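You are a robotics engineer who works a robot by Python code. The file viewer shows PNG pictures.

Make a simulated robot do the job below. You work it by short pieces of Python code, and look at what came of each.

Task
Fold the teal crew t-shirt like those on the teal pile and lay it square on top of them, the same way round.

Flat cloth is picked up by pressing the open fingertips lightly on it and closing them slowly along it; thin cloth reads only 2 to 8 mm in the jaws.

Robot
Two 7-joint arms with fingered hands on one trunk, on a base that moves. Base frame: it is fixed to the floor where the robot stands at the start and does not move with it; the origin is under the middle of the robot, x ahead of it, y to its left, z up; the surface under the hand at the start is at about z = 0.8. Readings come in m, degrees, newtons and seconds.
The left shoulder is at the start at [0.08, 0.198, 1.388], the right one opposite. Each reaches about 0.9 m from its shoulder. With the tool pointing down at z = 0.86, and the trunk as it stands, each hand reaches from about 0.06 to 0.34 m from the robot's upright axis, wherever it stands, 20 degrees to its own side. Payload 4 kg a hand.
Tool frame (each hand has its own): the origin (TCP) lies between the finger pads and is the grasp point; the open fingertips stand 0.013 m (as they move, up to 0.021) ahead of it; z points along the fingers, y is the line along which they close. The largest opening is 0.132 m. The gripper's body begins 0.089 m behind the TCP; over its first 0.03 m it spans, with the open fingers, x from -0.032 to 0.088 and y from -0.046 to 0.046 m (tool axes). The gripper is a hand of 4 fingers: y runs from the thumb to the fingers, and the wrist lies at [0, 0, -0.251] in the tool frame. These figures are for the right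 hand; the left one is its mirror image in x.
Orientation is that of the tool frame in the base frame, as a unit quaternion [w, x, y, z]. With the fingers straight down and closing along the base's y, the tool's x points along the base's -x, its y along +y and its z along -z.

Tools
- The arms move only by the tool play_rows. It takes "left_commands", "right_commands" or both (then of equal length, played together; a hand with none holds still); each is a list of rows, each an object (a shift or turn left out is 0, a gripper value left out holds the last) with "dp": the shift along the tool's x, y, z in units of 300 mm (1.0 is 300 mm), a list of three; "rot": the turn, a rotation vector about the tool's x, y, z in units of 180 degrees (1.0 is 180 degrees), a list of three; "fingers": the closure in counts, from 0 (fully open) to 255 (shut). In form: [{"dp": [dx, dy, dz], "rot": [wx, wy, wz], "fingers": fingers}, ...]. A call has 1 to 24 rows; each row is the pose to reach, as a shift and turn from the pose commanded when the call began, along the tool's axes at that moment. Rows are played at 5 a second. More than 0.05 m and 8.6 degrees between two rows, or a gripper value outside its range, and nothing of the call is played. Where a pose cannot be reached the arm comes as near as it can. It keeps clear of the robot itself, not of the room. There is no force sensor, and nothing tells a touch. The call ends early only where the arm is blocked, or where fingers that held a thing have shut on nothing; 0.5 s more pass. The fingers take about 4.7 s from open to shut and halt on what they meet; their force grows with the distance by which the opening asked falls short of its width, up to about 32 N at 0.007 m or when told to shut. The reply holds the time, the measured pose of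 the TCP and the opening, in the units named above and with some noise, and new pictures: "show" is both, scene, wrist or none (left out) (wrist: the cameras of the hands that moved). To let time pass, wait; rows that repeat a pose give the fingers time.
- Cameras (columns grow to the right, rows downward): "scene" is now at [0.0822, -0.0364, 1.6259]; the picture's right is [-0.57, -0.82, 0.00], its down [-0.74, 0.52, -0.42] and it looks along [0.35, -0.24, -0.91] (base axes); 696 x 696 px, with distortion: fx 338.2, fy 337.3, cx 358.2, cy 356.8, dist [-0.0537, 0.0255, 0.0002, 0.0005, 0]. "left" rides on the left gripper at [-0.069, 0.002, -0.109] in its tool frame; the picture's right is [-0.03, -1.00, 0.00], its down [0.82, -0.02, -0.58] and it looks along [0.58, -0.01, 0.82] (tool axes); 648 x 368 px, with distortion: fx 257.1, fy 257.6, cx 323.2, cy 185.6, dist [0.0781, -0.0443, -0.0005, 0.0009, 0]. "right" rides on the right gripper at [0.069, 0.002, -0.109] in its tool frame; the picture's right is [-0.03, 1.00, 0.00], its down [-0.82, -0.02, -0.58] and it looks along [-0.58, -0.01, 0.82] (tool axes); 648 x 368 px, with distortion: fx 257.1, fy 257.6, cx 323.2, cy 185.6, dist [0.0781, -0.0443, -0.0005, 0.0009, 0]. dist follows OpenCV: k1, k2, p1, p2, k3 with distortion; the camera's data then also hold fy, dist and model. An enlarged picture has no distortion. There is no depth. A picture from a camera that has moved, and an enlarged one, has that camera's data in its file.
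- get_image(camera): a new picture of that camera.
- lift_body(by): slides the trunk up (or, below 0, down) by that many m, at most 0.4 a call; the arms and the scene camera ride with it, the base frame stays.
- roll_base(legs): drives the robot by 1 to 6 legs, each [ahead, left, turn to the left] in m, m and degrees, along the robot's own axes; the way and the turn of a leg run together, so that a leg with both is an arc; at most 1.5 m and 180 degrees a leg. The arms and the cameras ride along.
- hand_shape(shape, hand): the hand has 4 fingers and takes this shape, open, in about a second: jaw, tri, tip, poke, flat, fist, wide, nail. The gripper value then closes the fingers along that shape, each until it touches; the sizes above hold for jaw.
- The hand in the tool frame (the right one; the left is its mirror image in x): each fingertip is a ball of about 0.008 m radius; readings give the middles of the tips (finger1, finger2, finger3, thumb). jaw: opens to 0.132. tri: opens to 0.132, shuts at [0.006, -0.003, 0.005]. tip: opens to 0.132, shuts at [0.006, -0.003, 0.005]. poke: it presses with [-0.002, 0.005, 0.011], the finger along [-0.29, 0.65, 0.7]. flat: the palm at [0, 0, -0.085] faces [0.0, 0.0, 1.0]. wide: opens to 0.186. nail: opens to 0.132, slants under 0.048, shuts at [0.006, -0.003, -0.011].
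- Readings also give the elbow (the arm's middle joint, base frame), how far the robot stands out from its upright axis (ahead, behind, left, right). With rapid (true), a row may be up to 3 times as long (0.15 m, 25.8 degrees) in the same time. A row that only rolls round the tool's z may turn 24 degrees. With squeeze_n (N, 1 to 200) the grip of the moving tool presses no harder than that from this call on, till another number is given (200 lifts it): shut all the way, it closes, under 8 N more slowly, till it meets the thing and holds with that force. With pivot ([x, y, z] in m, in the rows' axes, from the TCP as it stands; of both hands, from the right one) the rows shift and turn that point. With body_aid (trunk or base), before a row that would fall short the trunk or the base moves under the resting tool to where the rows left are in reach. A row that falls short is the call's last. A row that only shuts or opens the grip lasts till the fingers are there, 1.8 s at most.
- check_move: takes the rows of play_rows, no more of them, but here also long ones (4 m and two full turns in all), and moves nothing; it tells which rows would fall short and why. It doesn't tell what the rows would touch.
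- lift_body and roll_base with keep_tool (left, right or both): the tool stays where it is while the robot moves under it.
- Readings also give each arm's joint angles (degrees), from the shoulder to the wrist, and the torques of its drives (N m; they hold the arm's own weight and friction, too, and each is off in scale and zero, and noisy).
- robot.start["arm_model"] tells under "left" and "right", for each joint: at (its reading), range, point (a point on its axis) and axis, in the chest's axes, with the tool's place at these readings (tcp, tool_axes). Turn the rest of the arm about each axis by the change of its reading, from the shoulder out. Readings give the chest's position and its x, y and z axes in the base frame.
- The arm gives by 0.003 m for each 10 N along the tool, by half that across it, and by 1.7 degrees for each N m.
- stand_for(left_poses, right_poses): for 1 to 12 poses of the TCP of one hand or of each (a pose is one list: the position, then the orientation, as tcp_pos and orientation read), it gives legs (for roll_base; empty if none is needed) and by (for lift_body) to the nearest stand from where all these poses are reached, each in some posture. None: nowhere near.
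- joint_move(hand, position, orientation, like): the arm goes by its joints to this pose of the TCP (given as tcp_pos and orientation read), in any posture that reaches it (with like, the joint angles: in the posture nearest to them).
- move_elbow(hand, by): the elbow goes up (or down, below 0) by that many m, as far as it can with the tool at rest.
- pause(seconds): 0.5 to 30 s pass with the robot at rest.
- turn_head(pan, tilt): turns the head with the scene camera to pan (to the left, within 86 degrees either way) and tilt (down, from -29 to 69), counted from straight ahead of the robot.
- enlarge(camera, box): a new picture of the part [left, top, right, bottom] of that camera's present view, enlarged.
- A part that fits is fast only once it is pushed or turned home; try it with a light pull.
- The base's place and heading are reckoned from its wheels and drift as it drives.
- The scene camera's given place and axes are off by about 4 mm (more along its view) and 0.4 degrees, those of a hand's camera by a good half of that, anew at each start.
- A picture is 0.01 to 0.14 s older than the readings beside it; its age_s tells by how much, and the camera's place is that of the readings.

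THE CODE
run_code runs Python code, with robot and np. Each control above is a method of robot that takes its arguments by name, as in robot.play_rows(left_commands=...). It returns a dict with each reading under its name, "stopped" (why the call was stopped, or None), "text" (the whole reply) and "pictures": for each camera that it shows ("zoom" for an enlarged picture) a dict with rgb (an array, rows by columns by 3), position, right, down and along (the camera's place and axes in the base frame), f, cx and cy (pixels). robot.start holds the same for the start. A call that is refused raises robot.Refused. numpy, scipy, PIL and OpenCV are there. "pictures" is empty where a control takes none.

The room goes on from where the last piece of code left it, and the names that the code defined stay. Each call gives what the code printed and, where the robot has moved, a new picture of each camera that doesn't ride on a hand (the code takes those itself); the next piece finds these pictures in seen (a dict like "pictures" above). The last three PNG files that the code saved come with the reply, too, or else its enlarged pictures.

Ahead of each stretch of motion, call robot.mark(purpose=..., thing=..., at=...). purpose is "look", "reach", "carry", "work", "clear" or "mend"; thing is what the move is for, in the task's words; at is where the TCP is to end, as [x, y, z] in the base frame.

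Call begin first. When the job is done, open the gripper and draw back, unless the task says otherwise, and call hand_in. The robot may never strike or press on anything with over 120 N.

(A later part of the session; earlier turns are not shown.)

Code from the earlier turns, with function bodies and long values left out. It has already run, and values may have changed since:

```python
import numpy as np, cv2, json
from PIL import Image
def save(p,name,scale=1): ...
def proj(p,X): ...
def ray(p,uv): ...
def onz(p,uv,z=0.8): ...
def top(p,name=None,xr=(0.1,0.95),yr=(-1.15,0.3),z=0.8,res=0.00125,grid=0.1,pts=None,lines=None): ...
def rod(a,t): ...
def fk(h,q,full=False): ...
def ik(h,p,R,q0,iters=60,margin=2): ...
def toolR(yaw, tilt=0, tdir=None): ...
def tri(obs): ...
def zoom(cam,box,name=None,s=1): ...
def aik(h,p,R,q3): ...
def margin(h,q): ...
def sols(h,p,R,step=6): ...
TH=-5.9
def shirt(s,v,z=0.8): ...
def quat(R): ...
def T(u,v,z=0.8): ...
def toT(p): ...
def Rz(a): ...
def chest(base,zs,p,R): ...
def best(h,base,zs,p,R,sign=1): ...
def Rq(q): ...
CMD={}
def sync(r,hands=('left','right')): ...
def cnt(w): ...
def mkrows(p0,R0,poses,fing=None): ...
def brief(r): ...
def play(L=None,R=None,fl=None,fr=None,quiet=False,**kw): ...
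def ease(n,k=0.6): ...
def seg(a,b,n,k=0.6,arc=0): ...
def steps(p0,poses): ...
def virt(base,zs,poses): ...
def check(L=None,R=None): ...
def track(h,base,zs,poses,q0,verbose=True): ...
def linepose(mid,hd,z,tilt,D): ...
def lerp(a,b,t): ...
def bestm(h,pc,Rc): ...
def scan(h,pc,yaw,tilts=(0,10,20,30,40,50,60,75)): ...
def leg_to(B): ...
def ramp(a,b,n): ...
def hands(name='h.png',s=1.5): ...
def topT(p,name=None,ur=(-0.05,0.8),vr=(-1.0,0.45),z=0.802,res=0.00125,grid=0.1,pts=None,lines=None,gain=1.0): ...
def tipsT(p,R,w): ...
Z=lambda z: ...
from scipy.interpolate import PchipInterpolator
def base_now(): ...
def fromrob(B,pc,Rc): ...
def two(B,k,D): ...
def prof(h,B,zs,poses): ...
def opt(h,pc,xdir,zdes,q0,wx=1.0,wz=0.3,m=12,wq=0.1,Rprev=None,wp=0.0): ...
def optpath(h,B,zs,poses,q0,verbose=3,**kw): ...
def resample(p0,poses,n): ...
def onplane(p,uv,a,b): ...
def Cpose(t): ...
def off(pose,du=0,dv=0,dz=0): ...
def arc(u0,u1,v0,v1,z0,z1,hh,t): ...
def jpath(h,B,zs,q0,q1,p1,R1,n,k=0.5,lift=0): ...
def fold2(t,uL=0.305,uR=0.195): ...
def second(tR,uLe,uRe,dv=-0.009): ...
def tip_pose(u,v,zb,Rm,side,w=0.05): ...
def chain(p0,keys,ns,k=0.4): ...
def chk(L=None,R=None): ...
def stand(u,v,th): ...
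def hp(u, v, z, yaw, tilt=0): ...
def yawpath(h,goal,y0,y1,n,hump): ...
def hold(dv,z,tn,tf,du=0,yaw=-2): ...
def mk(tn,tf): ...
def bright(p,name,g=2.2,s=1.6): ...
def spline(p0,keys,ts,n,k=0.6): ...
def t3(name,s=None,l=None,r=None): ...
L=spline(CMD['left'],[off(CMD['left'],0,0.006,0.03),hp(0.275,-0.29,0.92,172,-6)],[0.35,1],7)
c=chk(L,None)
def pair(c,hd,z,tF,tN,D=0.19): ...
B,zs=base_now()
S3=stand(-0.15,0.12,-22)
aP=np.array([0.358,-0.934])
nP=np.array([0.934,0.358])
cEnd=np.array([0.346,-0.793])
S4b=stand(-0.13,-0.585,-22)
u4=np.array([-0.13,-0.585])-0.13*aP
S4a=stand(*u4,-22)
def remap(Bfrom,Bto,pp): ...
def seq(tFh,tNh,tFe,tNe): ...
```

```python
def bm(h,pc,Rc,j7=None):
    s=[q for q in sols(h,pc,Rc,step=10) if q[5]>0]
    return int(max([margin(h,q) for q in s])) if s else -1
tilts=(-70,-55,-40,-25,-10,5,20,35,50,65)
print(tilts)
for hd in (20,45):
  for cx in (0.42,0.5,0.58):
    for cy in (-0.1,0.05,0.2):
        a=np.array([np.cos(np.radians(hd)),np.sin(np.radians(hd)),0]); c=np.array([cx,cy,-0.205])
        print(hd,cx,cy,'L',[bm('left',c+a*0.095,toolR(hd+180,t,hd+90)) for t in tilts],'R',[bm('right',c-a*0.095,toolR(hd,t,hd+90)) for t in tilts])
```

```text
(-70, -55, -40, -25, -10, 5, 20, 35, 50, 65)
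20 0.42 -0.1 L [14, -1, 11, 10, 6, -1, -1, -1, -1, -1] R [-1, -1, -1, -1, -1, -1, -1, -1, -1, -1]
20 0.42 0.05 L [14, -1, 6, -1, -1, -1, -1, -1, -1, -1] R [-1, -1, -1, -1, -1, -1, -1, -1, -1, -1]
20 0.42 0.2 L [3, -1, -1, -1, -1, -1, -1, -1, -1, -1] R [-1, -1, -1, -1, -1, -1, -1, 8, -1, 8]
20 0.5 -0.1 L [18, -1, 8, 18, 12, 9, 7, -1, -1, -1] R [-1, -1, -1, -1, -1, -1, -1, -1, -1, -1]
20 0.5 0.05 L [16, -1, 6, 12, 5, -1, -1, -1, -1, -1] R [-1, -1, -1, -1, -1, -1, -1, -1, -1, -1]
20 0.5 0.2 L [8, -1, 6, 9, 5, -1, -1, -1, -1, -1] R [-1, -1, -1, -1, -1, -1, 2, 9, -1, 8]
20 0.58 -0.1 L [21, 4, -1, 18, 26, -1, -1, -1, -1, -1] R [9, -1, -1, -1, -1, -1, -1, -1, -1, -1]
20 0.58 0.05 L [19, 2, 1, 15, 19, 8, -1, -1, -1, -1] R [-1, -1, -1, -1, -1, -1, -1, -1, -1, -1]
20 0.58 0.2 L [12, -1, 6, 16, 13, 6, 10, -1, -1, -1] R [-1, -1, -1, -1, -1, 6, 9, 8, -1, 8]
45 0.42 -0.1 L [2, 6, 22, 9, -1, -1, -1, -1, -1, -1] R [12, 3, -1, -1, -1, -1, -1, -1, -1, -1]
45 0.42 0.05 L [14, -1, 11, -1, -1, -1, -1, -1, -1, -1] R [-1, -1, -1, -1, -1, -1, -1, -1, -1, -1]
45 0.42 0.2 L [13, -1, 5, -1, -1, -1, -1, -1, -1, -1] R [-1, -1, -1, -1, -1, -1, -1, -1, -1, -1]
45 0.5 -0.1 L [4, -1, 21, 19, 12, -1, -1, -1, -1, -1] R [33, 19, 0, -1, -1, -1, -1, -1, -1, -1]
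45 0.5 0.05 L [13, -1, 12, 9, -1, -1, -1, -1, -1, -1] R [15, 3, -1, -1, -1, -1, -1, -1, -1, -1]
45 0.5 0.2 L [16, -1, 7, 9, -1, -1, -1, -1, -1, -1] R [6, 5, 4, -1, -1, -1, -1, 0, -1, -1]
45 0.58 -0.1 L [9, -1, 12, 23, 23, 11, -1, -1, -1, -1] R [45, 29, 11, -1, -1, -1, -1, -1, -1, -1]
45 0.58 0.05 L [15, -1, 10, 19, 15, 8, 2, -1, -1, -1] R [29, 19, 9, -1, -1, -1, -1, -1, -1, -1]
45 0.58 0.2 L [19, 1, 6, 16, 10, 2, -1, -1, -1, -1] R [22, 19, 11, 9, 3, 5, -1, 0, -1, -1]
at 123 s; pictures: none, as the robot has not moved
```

```python
S3=stand(-0.16,0.14,-40)
cS=cEnd-0.365*aP
def R2(a): return Rz(a)[:2,:2]
def build(cr,th4,zt,tt,smid,zmid,tm,s4b,tFe,tNe):
    u4=cS-R2(th4)@np.array(cr); S4a=stand(*u4,th4); S4b=stand(*s4b)
    top_=pair(cS,21,zt,*tt); t3_=remap(S4a,S3,top_)
    c3=toT(sum(p[0] for p in t3_)/2)[:2]; h3=21+(S3[2]-S4a[2])
    A=[pair((0.232,-0.075),-17,0.88,-11,-9),pair((0.232,-0.075),-17,0.82,-11,-9)]
    for t,z in [(0.2,0.89),(0.5,0.99),(0.8,1.11),(1,zt)]:
        A.append(pair(lerp((0.232,-0.075),c3,t),-17+(h3+17)*t,z,-11+(tt[0]+11)*t,-9+(tt[1]+9)*t))
    Bq=[pair(cS+smid*t*aP,21,zt+(zmid-zt)*t,*lerp(tt,tm,t)) for t in (0.33,0.66,1)]
    mid_=Bq[-1]
    Kb=[tuple(lerp(S4a,S4b,t)) for t in (0.25,0.5,0.75,1)]
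    C=[pair(lerp(cS+smid*aP,cEnd,t),21,zmid+(0.885-zmid)*t,*lerp(tm,(tFe,tNe),t)) for t in (0.33,0.66,1)]+[pair(cEnd+0.03*aP,21,0.91,tFe,tNe)]
    items=[(S3,p) for p in A]+[(S4a,p) for p in Bq]+[(b_,mid_) for b_ in Kb]+[(S4b,p) for p in C]
    Lk=[virt(b_,zs,[p[0]])[0] for b_,p in items]; Rk=[virt(b_,zs,[p[1]])[0] for b_,p in items]
    mL=[bm('left',*chest(b_,zs,*p[0])) for b_,p in items]; mR=[bm('right',*chest(b_,zs,*p[1])) for b_,p in items]
    return Lk,Rk,c3.round(2),u4.round(3),mL,mR
for a in [((0.55,0.0),-40,1.215,(-35,-55),0.17,1.05,(-25,-35),(-0.15,-0.5,-35),-10,-5),
          ((0.55,0.0),-40,1.215,(-35,-55),0.2,1.02,(-25,-30),(-0.15,-0.52,-30),-8,0),
          ((0.55,0.05),-35,1.215,(-35,-60),0.2,1.02,(-22,-25),(-0.15,-0.52,-30),-8,0),
          ((0.52,0.05),-40,1.215,(-35,-60),0.2,1.02,(-22,-20),(-0.15,-0.54,-30),-5,0)]:
    Lk,Rk,c3,u4,mL,mR=build(*a); print(a,c3,u4); print('  ',mL); print('  ',mR); print('  ',chk(Lk,Rk)[:400])
```

```text
((0.55, 0.0), -40, 1.215, (-35, -55), 0.17, 1.05, (-25, -35), (-0.15, -0.5, -35), -10, -5) [ 0.26 -0.21] [-0.206 -0.099]
   [14, 6, 8, 12, 21, 23, 25, 16, 7, 14, 20, 22, 18, 22, 17, 11, 11]
   [35, 32, 39, 29, 29, 32, 39, 49, 42, 47, 38, 28, 19, 29, 40, 29, 31]
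   every row is in reach
((0.55, 0.0), -40, 1.215, (-35, -55), 0.2, 1.02, (-25, -30), (-0.15, -0.52, -30), -8, 0) [ 0.26 -0.21] [-0.206 -0.099]
   [14, 6, 8, 12, 21, 23, 23, 12, -1, 9, 13, 17, 19, 18, 16, 12, 12]
   [35, 32, 39, 29, 29, 32, 40, 48, 35, 45, 39, 29, 20, 31, 37, 28, 31]
   every row is in reach
((0.55, 0.05), -35, 1.215, (-35, -60), 0.2, 1.02, (-22, -25), (-0.15, -0.52, -30), -8, 0) [ 0.29 -0.18] [-0.264 -0.178]
   [14, 6, 8, 12, 19, 19, 21, 11, -1, 9, 15, 21, 21, 21, 17, 12, 12]
   [35, 32, 39, 29, 25, 29, 37, 44, 40, 43, 36, 29, 19, 29, 36, 28, 31]
   left hand would fall short: row 9 (row 9: joint 5 at its end (1 is at the shoulder); short by 0.008 m and 0.0 degrees; another posture of the arm reaches the last pose; with body_aid the robot looks for a place from which the rows are in reach)
((0.52, 0.05), -40, 1.215, (-35, -60), 0.2, 1.02, (-22, -20), (-0.15, -0.54, -30), -5, 0) [ 0.27 -0.16] [-0.215 -0.156]
   [14, 6, 9, 13, 20, 20, 24, 16, 6, 13, 18, 22, 21, 23, 20, 15, 15]
   [35, 32, 39, 29, 26, 30, 36, 39, 39, 39, 30, 25, 19, 29, 36, 28, 32]
   every row is in reach
at 123 s; pictures: scene
```

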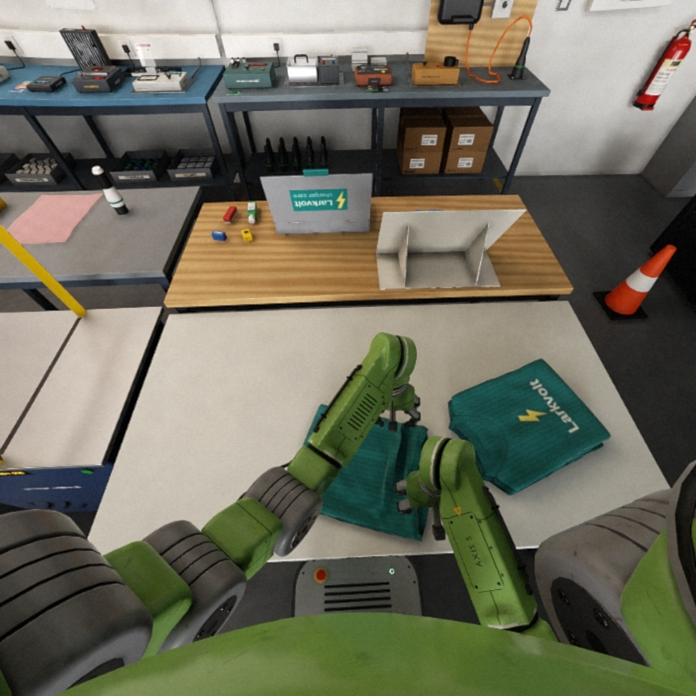

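```python
pg=pair((0.232,-0.07),-17,0.885,-10,-9)
robot.mark(purpose='reach',thing='folded teal crew t-shirt: its cross crease',at=[float(x) for x in pg[0][0]])
r=robot.roll_base(legs=[leg_to(S3)]); sync(r); brief(r)
Ps=r['pictures']['scene']
zB=zoom('scene',[170,290,470,560]); topT(zB,'t2.png',ur=(-0.02,0.45),vr=(-0.5,0.1),z=0.82,res=0.0006,grid=0.05,gain=1.2)
n=10
L=seg(CMD['left'],pg[0],n,0.7,arc=0.01); R=seg(CMD['right'],pg[1],n,0.7,arc=0.01)
c=chk(L,R); print(steps(CMD['left'],L),steps(CMD['right'],R),c)
if c.startswith('every') and not r['stopped']:
    r=play(L,R); pl,pr=hands()
    a=topT(pl,None,(0.25,0.43),(-0.25,0.08),z=0.818,res=0.0004,grid=0.05,gain=1.2)
    b=topT(pr,None,(0.05,0.42),(-0.25,0.08),z=0.818,res=0.0004,grid=0.05,gain=1.9)
    Image.fromarray(np.vstack([np.array(a),np.array(b)])).save('t1.png')
```

```text
t 125.6 stopped None base [0.1414, -0.0903, -46.0] chest z 1.4177 out [0.5, 0.28, 0.29, 0.3]
  left [ 0.3726 -0.4865  0.9202] T [ 0.111 -0.23   0.92 ] err mm [0. 0. 0.] deg [0. 0. 0.] w 0.045
     q [-37.7, 11.2, 22.6, 69.9, 141.0, 125.4, 76.6] tau [0.48, 9.52, 12.32, 8.45, 0.28, 0.07, 0.07] elbow [0.358, -0.168, 1.133]
     tips [[-0.0182, 0.0302, 0.0055], [0.0185, 0.0311, 0.0069], [0.0182, -0.031, 0.0052], [-0.0179, -0.0301, 0.0043]]
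  right [ 0.2107 -0.3773  0.9052] T [-0.061 -0.138  0.905] err mm [0. 0. 0.] deg [0. 0. 0.] w 0.0428
     q [-15.3, -49.0, 35.9, 113.8, 136.1, 125.4, 61.5] tau [1.2, 0.38, 10.04, 5.64, 0.04, -0.02, -0.08] elbow [-0.055, -0.222, 1.136]
     tips [[0.0177, 0.0305, 0.0061], [-0.0184, 0.0304, 0.0054], [-0.018, -0.0301, 0.0059], [0.0184, -0.0304, 0.0063]]
(np.float64(0.0338), np.float64(4.18)) (np.float64(0.0301), np.float64(3.33)) every row is in reach
t 128.7 stopped None base [0.1414, -0.0903, -46.0] chest z 1.4177 out [0.57, 0.28, 0.28, 0.3]
  left [ 0.5968 -0.3774  0.8853] T [ 0.323 -0.098  0.885] err mm [ 0.1 -0.5  0.3] deg [-0.1  0.1 -0. ] w 0.045
     q [-4.1, 4.3, 20.3, 76.0, 149.2, 118.1, 78.6] tau [0.22, 7.76, 11.65, 8.38, 0.19, 0.15, 0.07] elbow [0.415, -0.101, 1.113]
     tips [[-0.0182, 0.0302, 0.0055], [0.0185, 0.0311, 0.0069], [0.0182, -0.031, 0.0052], [-0.0179, -0.0301, 0.0043]]
  right [ 0.4224 -0.3029  0.8853] T [ 0.142 -0.042  0.885] err mm [0.7 0.  0.3] deg [-0.   0.1  0.1] w 0.0428
     q [-49.2, -10.1, 34.5, 76.1, 123.6, 131.5, 66.4] tau [0.62, 8.32, 15.81, 5.71, -0.17, -0.04, -0.06] elbow [0.13, -0.284, 1.114]
     tips [[0.0177, 0.0305, 0.0061], [-0.0184, 0.0304, 0.0054], [-0.018, -0.0301, 0.0059], [0.0184, -0.0304, 0.0063]]
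at 129 s; pictures: scene, t2.png, h.png, t1.png
```

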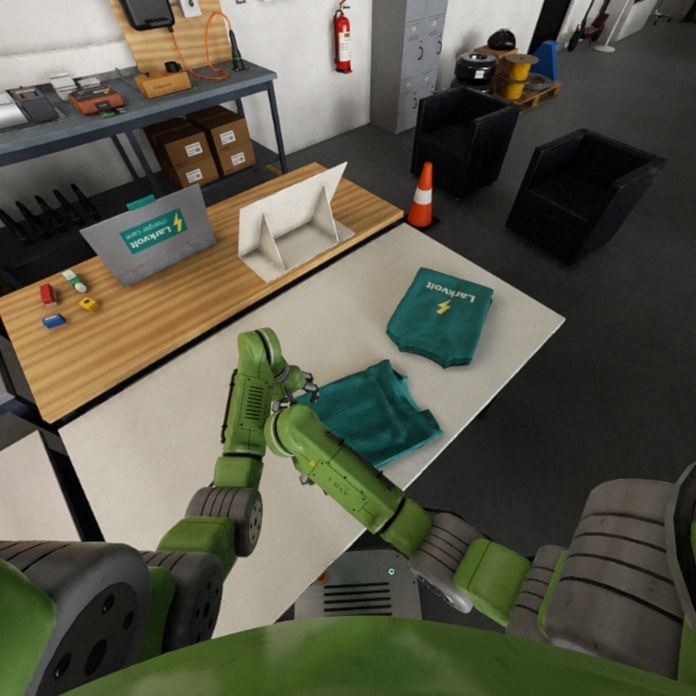

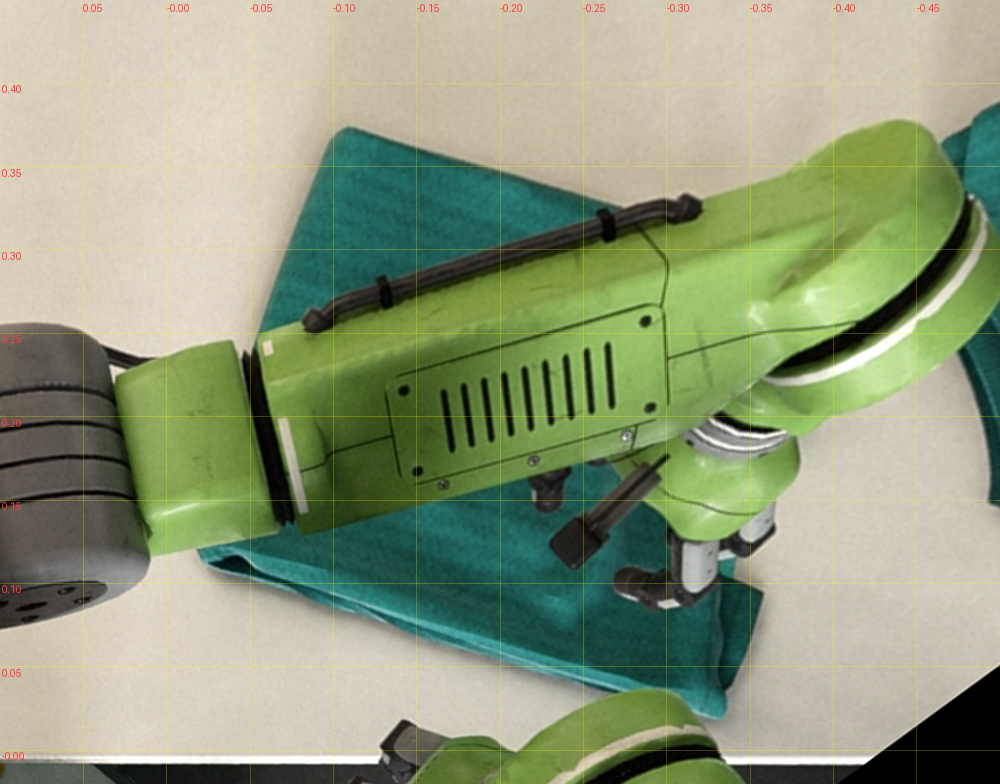

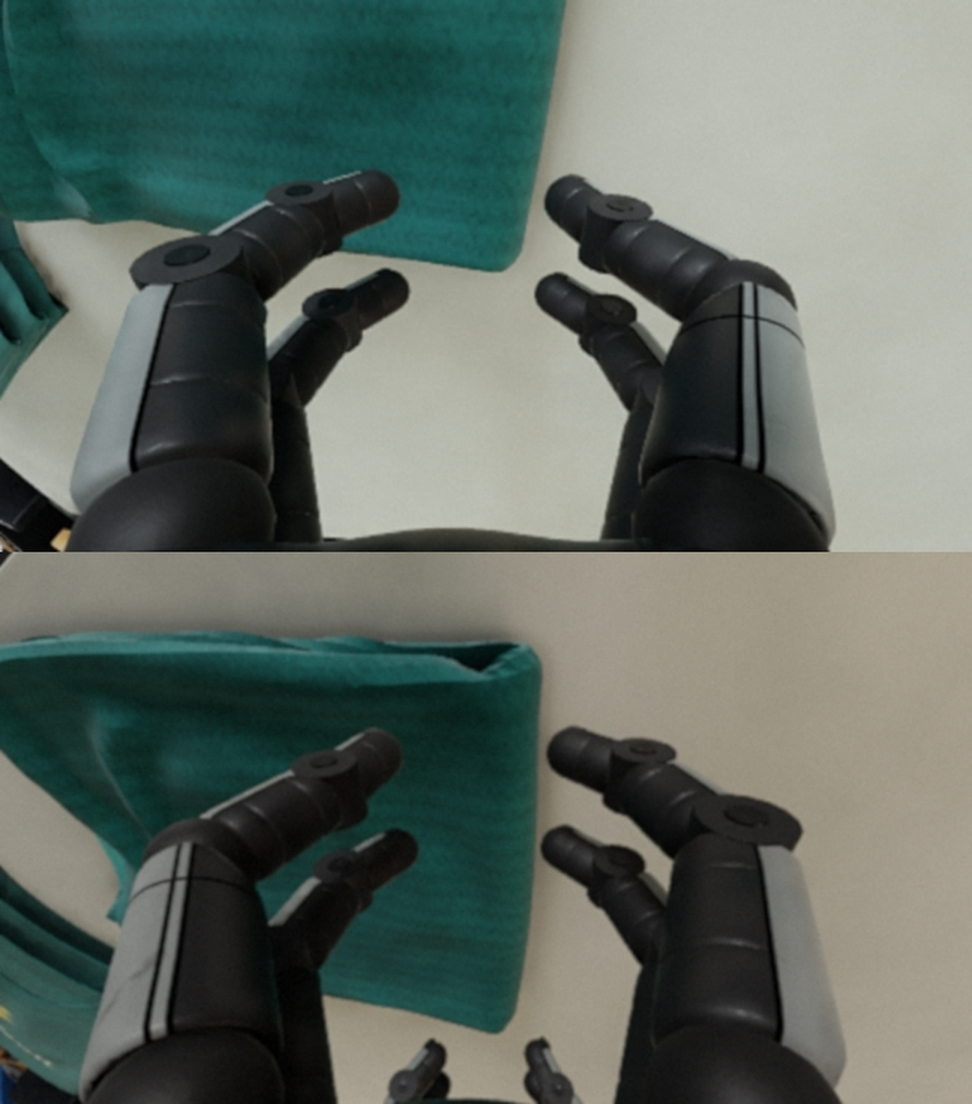

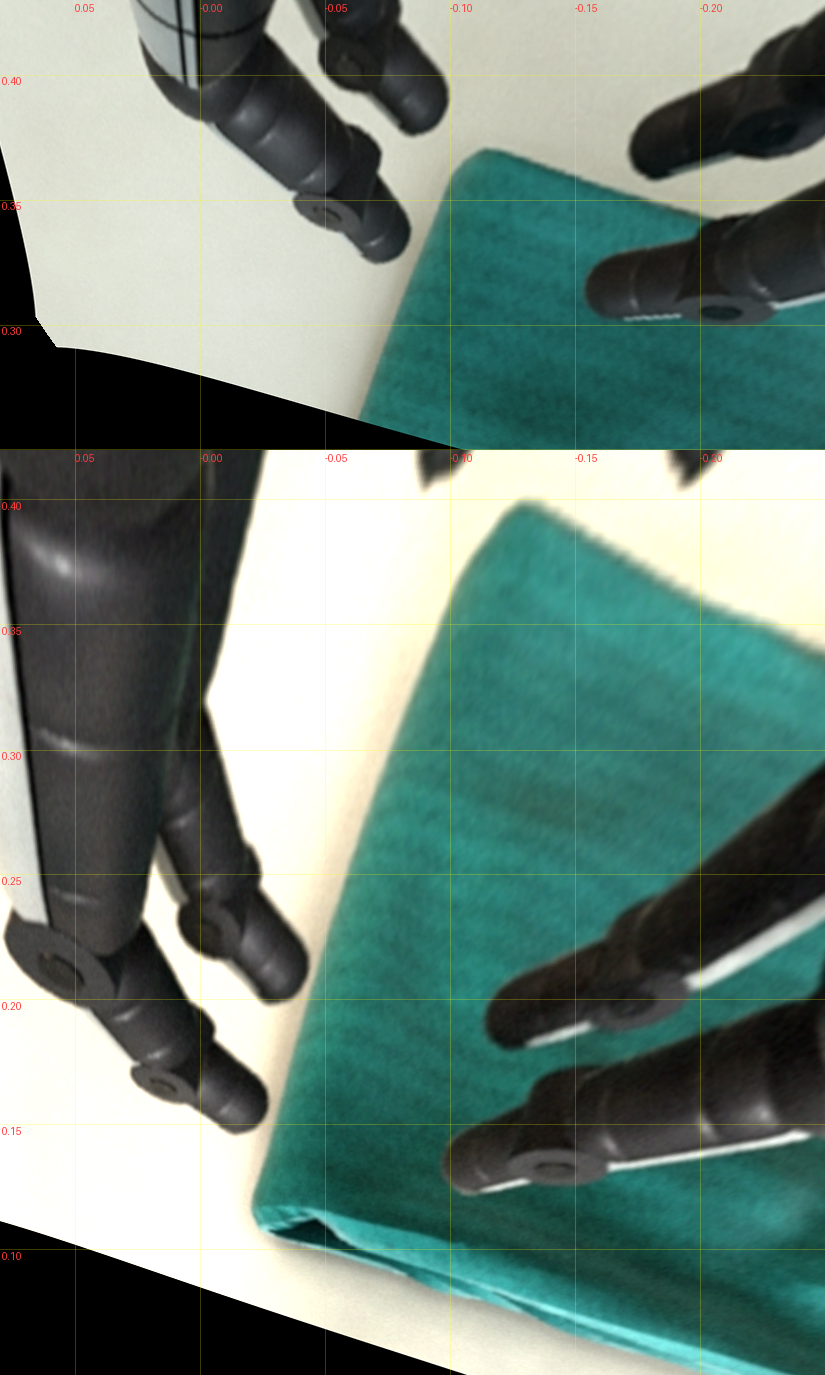

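```python
cP=(0.2325,-0.0795); hP=-17.5
def pp_(z,c=cP): return pair(c,hP,z,-8,-8)
L=seg(CMD['left'],pp_(0.832)[0],5)+[pp_(0.823)[0],pp_(0.8178)[0]]
R=seg(CMD['right'],pp_(0.832)[1],5)+[pp_(0.823)[1],pp_(0.8178)[1]]
c=chk(L,R); print(c)
if c.startswith('every'):
    r=play(L,R); pl,pr=hands()
```

```text
every row is in reach
t 130.6 stopped None base [0.1414, -0.0903, -46.0] chest z 1.4178 out [0.58, 0.28, 0.28, 0.29]
  left [ 0.5955 -0.3877  0.8196] T [ 0.323 -0.109  0.82 ] err mm [-0.4 -0.6  1.8] deg [-0.1  0.   0.2] w 0.045
     q [-6.1, 11.0, 11.8, 66.0, 155.2, 102.3, 86.4] tau [0.51, 7.62, 10.2, 7.26, 0.16, 0.0, 0.06] elbow [0.421, -0.115, 1.112]
     tips [[-0.0182, 0.0302, 0.0055], [0.0181, 0.0307, 0.0054], [0.0182, -0.031, 0.0052], [-0.0179, -0.0301, 0.0043]]
  right [ 0.4218 -0.3116  0.8193] T [ 0.142 -0.051  0.819] err mm [0.3 0.1 1.5] deg [-0.2 -0.1  0. ] w 0.0431
     q [-47.3, -5.3, 23.6, 72.1, 134.6, 114.6, 76.6] tau [0.8, 8.27, 12.97, 4.83, 0.02, -0.05, -0.06] elbow [0.129, -0.286, 1.103]
     tips [[0.0177, 0.0305, 0.0061], [-0.0184, 0.0304, 0.0054], [-0.018, -0.0301, 0.0059], [0.019, -0.0313, 0.0065]]
at 131 s; pictures: scene, h.png
```

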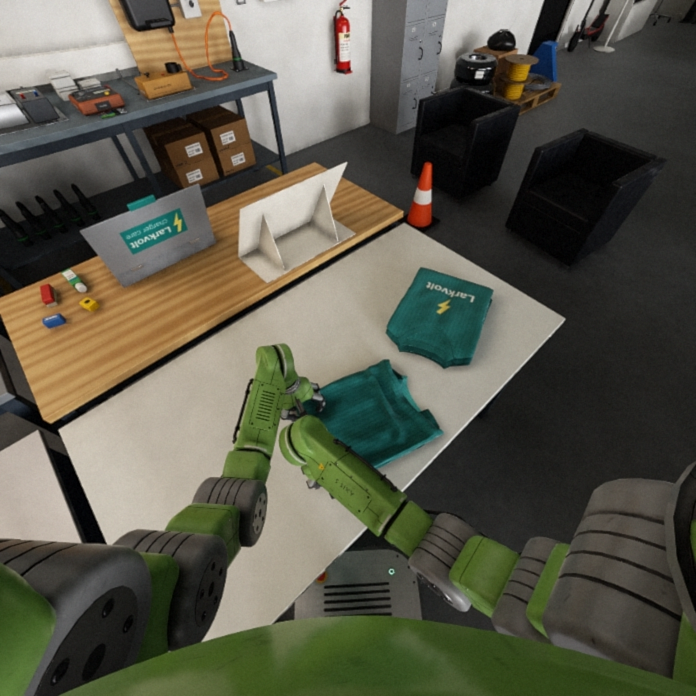

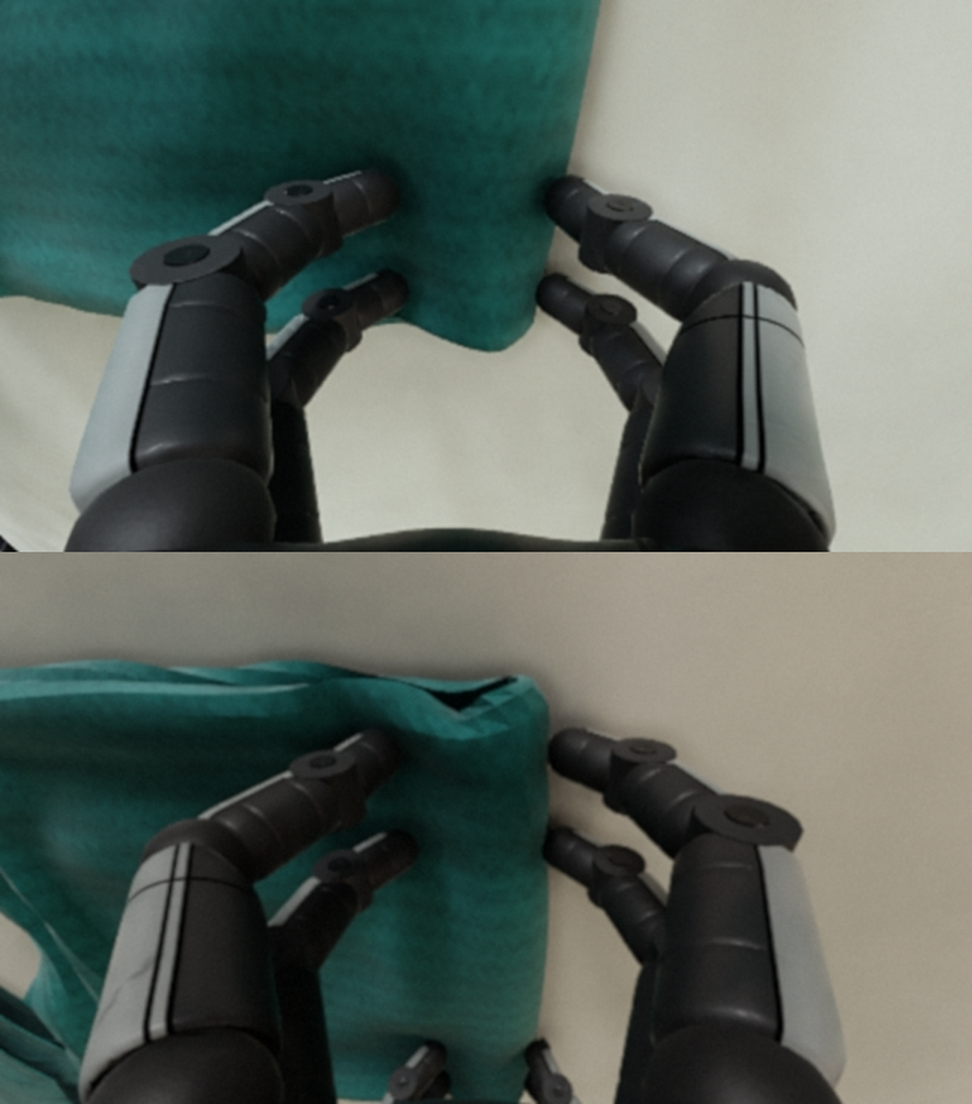

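```python
robot.mark(purpose='reach',thing='folded teal crew t-shirt: pinch the crease',at=[float(x) for x in CMD['left'][0]])
n=9; f=ramp(cnt(0.044),255,n)
aK=np.array([-0.29,-0.957])
PP=[pp_(0.8178+0.001*(i+1)/n,np.array(cP)+aK*0.008*(i+1)/n) for i in range(n)]
r=play([p[0] for p in PP],[p[1] for p in PP],f,f); pl,pr=hands()
```

```text
t 135.1 stopped None base [0.1414, -0.0903, -46.0] chest z 1.4177 out [0.57, 0.28, 0.28, 0.29]
  left [ 0.5926 -0.3944  0.8197] T [ 0.321 -0.116  0.82 ] err mm [-0.2  0.1  0.9] deg [0.1 0.1 0.1] w 0.0141
     q [-7.0, 11.9, 11.5, 65.1, 155.2, 102.0, 87.4] tau [0.22, 8.05, 10.35, 7.45, 0.2, 0.02, 0.05] elbow [0.422, -0.12, 1.114]
     tips [[-0.0187, 0.0117, 0.0028], [0.0184, 0.0117, 0.003], [0.0179, -0.0093, 0.0035], [-0.0198, -0.0095, 0.003]]
  right [ 0.4195 -0.319   0.8199] T [ 0.141 -0.058  0.82 ] err mm [1.1 0.1 1.1] deg [-0.2 -0.2  0.1] w 0.0167
     q [-46.2, -6.0, 23.9, 72.7, 134.5, 114.6, 75.6] tau [1.18, 6.97, 11.74, 4.11, 0.09, 0.25, -0.11] elbow [0.126, -0.288, 1.102]
     tips [[0.018, 0.0085, 0.0021], [-0.018, 0.0116, 0.0031], [-0.0178, -0.0097, 0.0014], [0.018, -0.0122, 0.0031]]
at 135 s; pictures: scene, h.png
```

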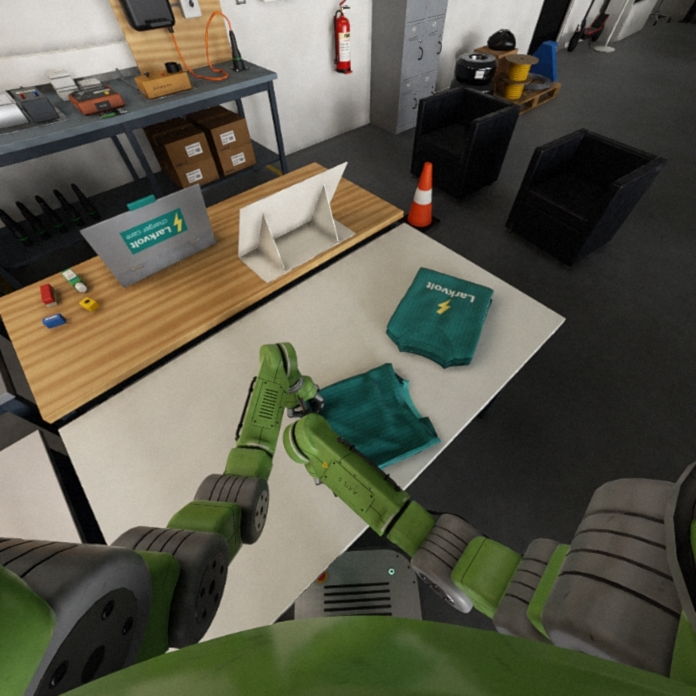

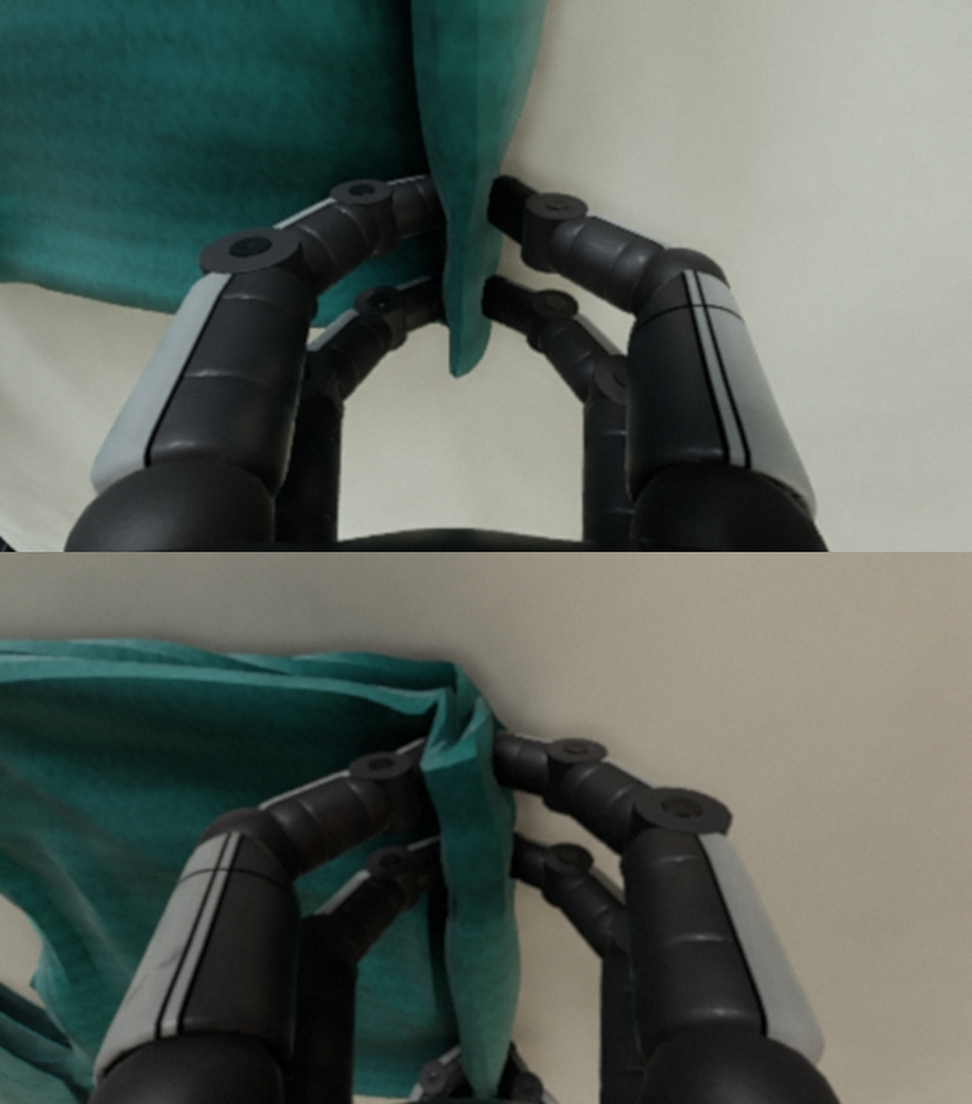

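```python
B,zs=base_now()
c0=(toT(CMD['left'][0])+toT(CMD['right'][0]))[:2]/2
cr=np.array([0.54,0.02]); b3=toT(np.array([B[0],B[1],0]))[:2]; c3=b3+R2(B[2]-TH)@cr; print(c0,c3)
sp=PchipInterpolator([0,0.12,0.35,0.6,0.85,1],np.array([[0,0.8188,0],[0.03,0.86,0.02],[0.22,0.95,0.15],[0.55,1.05,0.45],[0.88,1.15,0.85],[1,1.20,1]]))
def liftp(t):
    a,z,b_=sp(t); return pair(lerp(c0,c3,a),hP+(21-hP)*b_,z,-8-27*a,-8-47*a)
PP=[liftp(t) for t in np.clip(ease(22,0.6),0,1)]
L=[p[0] for p in PP]; R=[p[1] for p in PP]
c=chk(L,R); print(steps(CMD['left'],L),steps(CMD['right'],R),c)
if c.startswith('every'):
    robot.mark(purpose='carry',thing='folded teal crew t-shirt',at=[float(x) for x in pair(cEnd,21,0.89,0,0)[0][0]])
    r=play(L,R); pl,pr=hands()
    zB=zoom('scene',[230,230,530,500],'z1.png',1.5)
```

```text
[ 0.2302 -0.0872] [ 0.2664 -0.1921]
(np.float64(0.0242), np.float64(4.26)) (np.float64(0.0276), np.float64(5.21)) every row is in reach
t 139.9 stopped None base [0.1414, -0.0903, -46.0] chest z 1.4199 out [0.62, 0.28, 0.28, 0.34]
  left [ 0.622  -0.4411  1.2004] T [ 0.355 -0.159  1.2  ] err mm [-0.6 -1.   0.4] deg [ 0.3 -0.1 -0.2] w 0.0139
     q [-4.2, 7.6, 43.1, 95.2, 134.7, 148.2, 104.4] tau [0.55, 8.77, 12.24, 6.8, 0.05, -0.16, 0.16] elbow [0.453, -0.147, 1.175]
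     tips [[-0.0186, 0.0121, 0.0043], [0.0184, 0.0134, 0.0038], [0.0181, -0.0081, 0.002], [-0.0167, -0.0088, 0.0013]]
  right [ 0.4394 -0.4895  1.1999] T [ 0.178 -0.226  1.2  ] err mm [ 0.2  0.1 -0.1] deg [-0.3 -0.  -0.1] w 0.0161
     q [-45.8, -30.7, 77.9, 80.0, 82.8, 124.4, 7.8] tau [0.17, 6.76, 17.72, 5.51, -0.92, -0.81, -0.1] elbow [0.119, -0.288, 1.188]
     tips [[0.0173, 0.0085, 0.0012], [-0.0188, 0.0087, 0.0017], [-0.0178, -0.0097, 0.0014], [0.018, -0.0122, 0.0031]]
at 141 s; pictures: scene, h.png, z1.png
```

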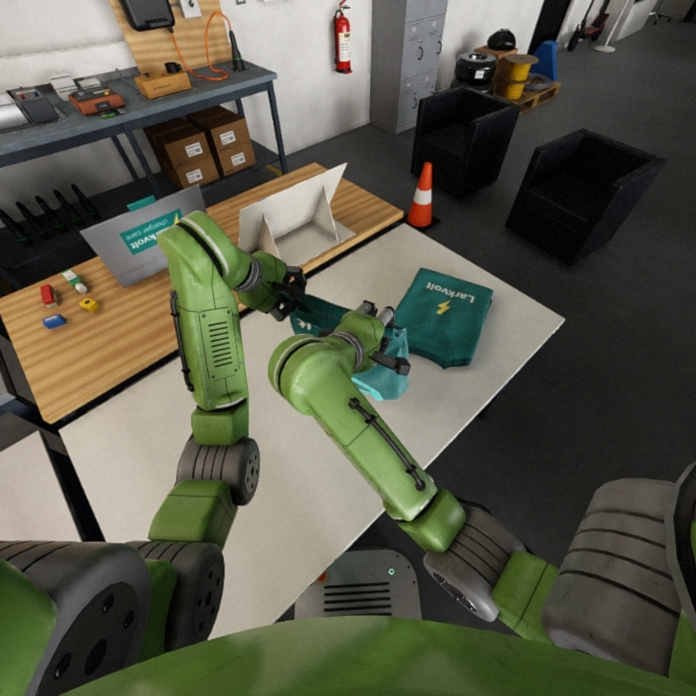

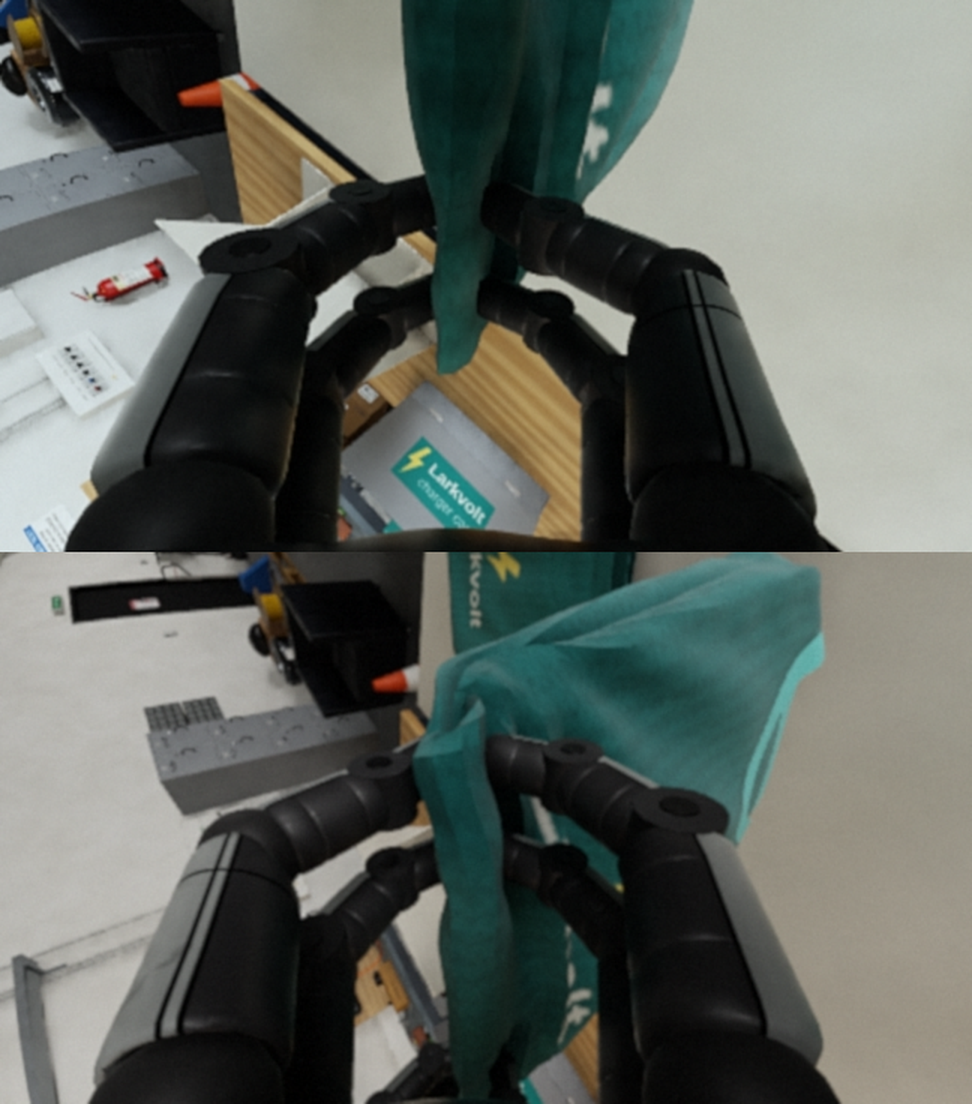

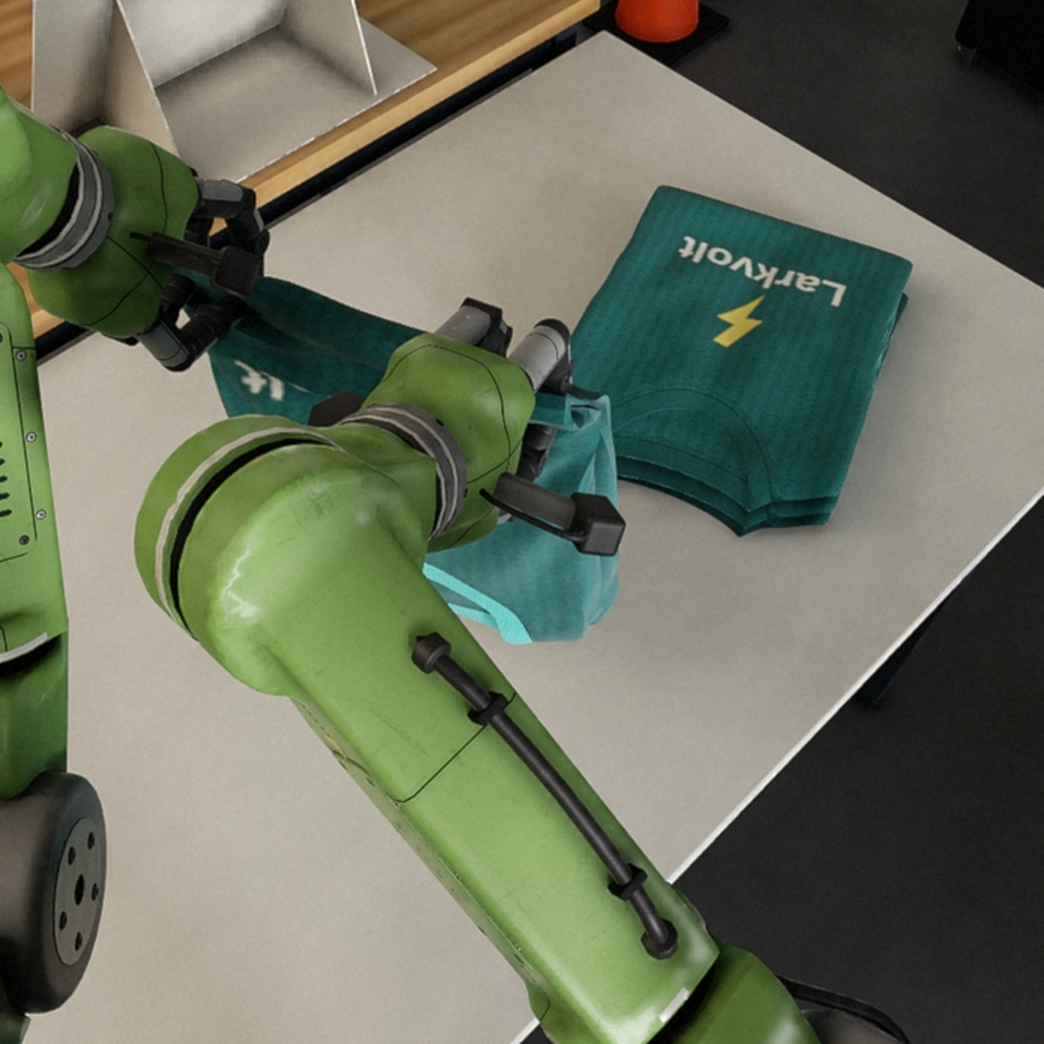

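```python
ZS=zoom('scene',[335,315,425,405]); bright(ZS,'z1.png',1.2,1.4)
ZR=zoom('right',[400,0,600,210]); bright(ZR,'z2.png',1.3,1.7)
Zp3=zoom('scene',[375,250,505,380]); topT(Zp3,'t2.png',ur=(0.02,0.55),vr=(-0.93,-0.38),z=0.853,res=0.0006,grid=0.05,gain=1.3);
```

```text
at 141 s; pictures: z1.png, z2.png, t2.png
```

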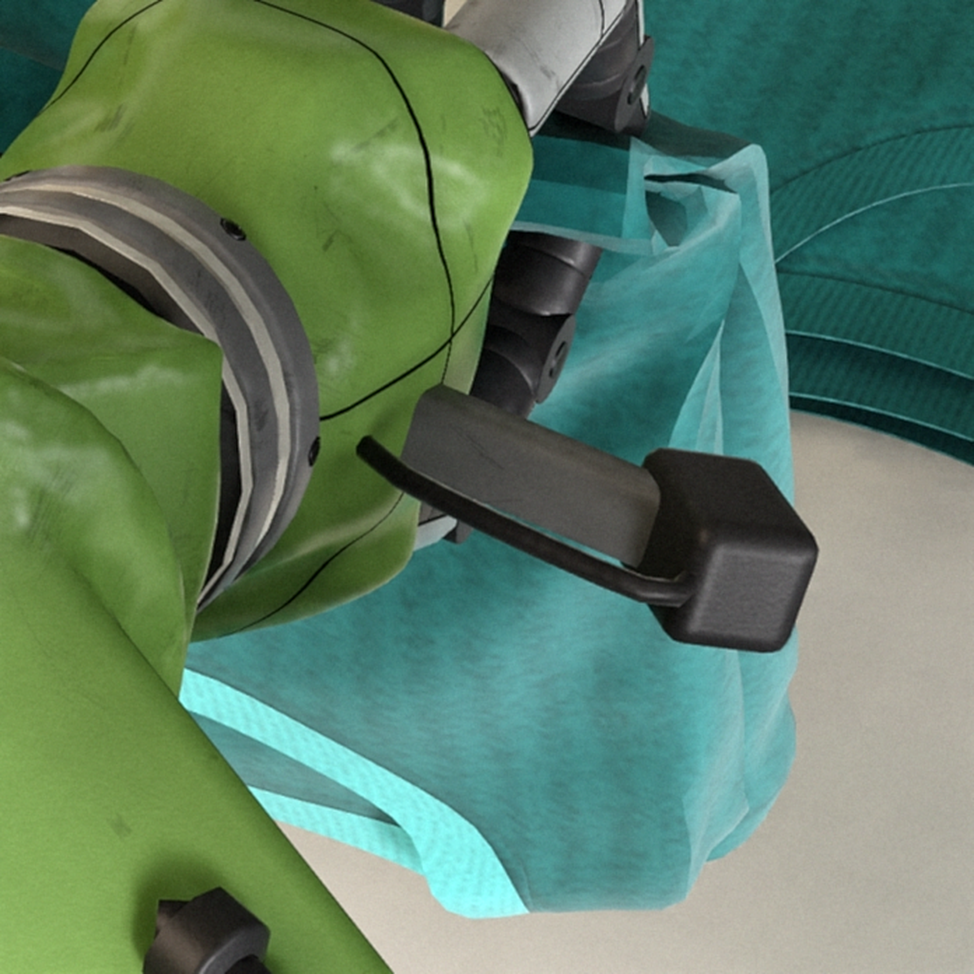

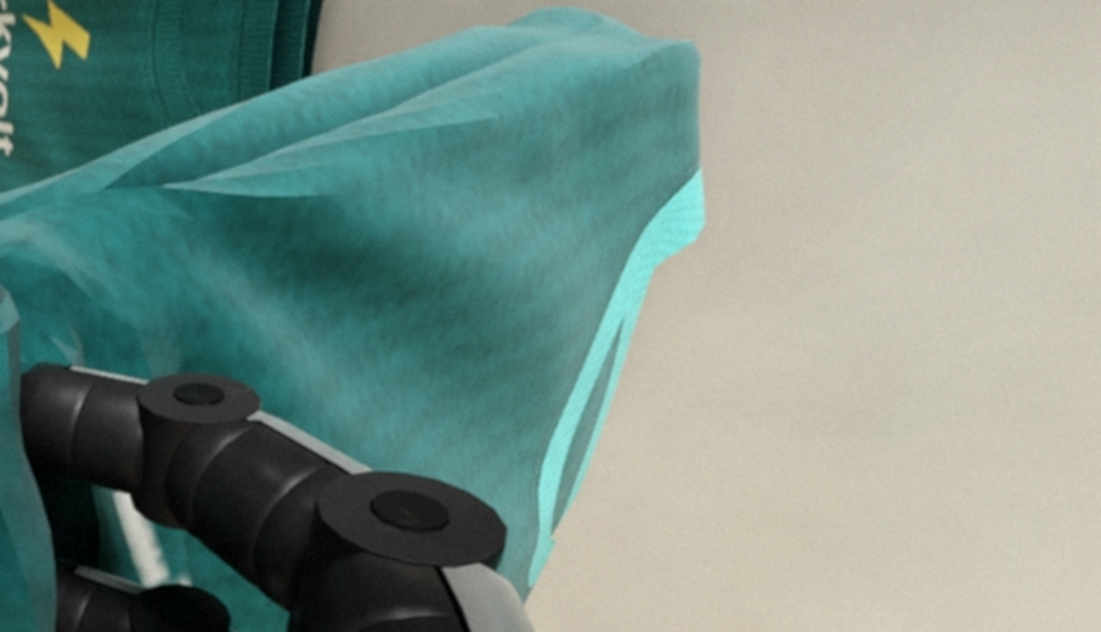

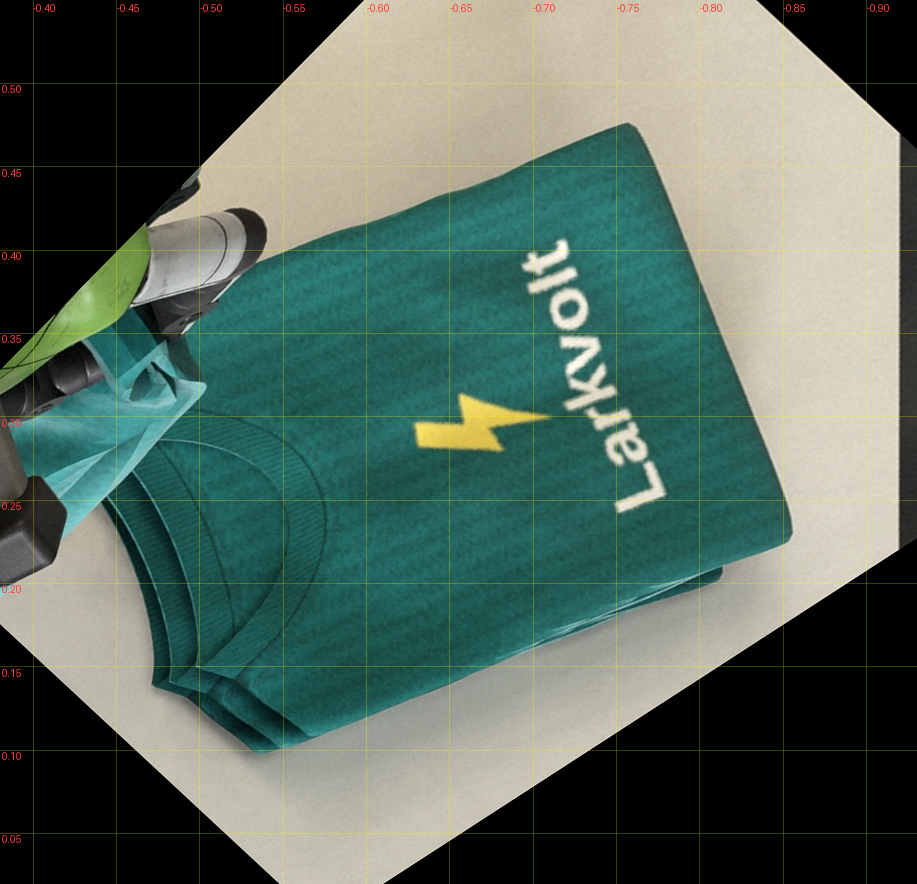

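```python
cc=(toT(CMD['left'][0])+toT(CMD['right'][0]))/2
for name,s,rr in [('neck point',(529,911),(700,168)),('collar tip',(465,917),(703,228)),('shoulder corner',(688,902),(696,43)),('hem corner',(795,740),(565,7))]:
    X,e=tri([(ZS,np.array(s)/1.4),(ZR,np.array(rr)/1.7)]); d=toT(X)-cc
    print(name,toT(X).round(3),'along a',round(d[:2]@aP,3),'across',round(d[:2]@nP,3),'dz',round(d[2],3),e)
```

```text
neck point [ 0.165 -0.247  0.923] along a 0.016 across -0.114 dz -0.277 [0.0006, 0.0006]
collar tip [ 0.176 -0.234  0.925] along a 0.007 across -0.1 dz -0.275 [0.0016, 0.0016]
shoulder corner [ 0.136 -0.266  0.945] along a 0.022 across -0.149 dz -0.255 [0.0006, 0.0006]
hem corner [ 0.129 -0.279  1.009] along a 0.032 across -0.16 dz -0.191 [0.0011, 0.0011]
at 141 s; pictures: none, as the robot has not moved
```

```python
FC=np.array([0.346,-0.803])
cS=FC-0.395*aP+0.010*nP
B,zs=base_now(); b3=toT(np.array([B[0],B[1],0]))[:2]
S4a=stand(*(b3+cS-cc[:2]),B[2]-TH); print(toT(np.array([S4a[0],S4a[1],0])))
r=robot.roll_base(legs=[leg_to(S4a)]); sync(r); brief(r)
pl,pr=hands()
zB=zoom('scene',[250,260,510,500],'z1.png',1.5)
```

```text
[-0.212 -0.098  0.   ]
t 143.8 stopped None base [0.0683, -0.3233, -45.8] chest z 1.4199 out [0.62, 0.28, 0.28, 0.35]
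  left [ 0.546  -0.675   1.1996] T [ 0.303 -0.4    1.2  ] err mm [0. 0. 0.] deg [0. 0. 0.] w 0.0139
     q [-4.1, 7.7, 42.8, 95.4, 135.1, 148.0, 105.1] tau [0.99, 8.17, 12.65, 7.29, -0.06, 0.01, 0.11] elbow [0.378, -0.378, 1.175]
     tips [[-0.0186, 0.0121, 0.0043], [0.0184, 0.0134, 0.0038], [0.0181, -0.0081, 0.002], [-0.0167, -0.0088, 0.0013]]
  right [ 0.3635 -0.7232  1.1994] T [ 0.126 -0.466  1.199] err mm [0. 0. 0.] deg [0. 0. 0.] w 0.0161
     q [-45.7, -30.7, 77.9, 80.0, 82.7, 124.4, 7.8] tau [0.02, 6.86, 18.16, 5.53, -0.91, -0.77, -0.16] elbow [0.044, -0.519, 1.188]
     tips [[0.0173, 0.0085, 0.0012], [-0.0188, 0.0087, 0.0017], [-0.0178, -0.0097, 0.0014], [0.018, -0.0122, 0.0031]]
at 145 s; pictures: scene, h.png, z1.png
```

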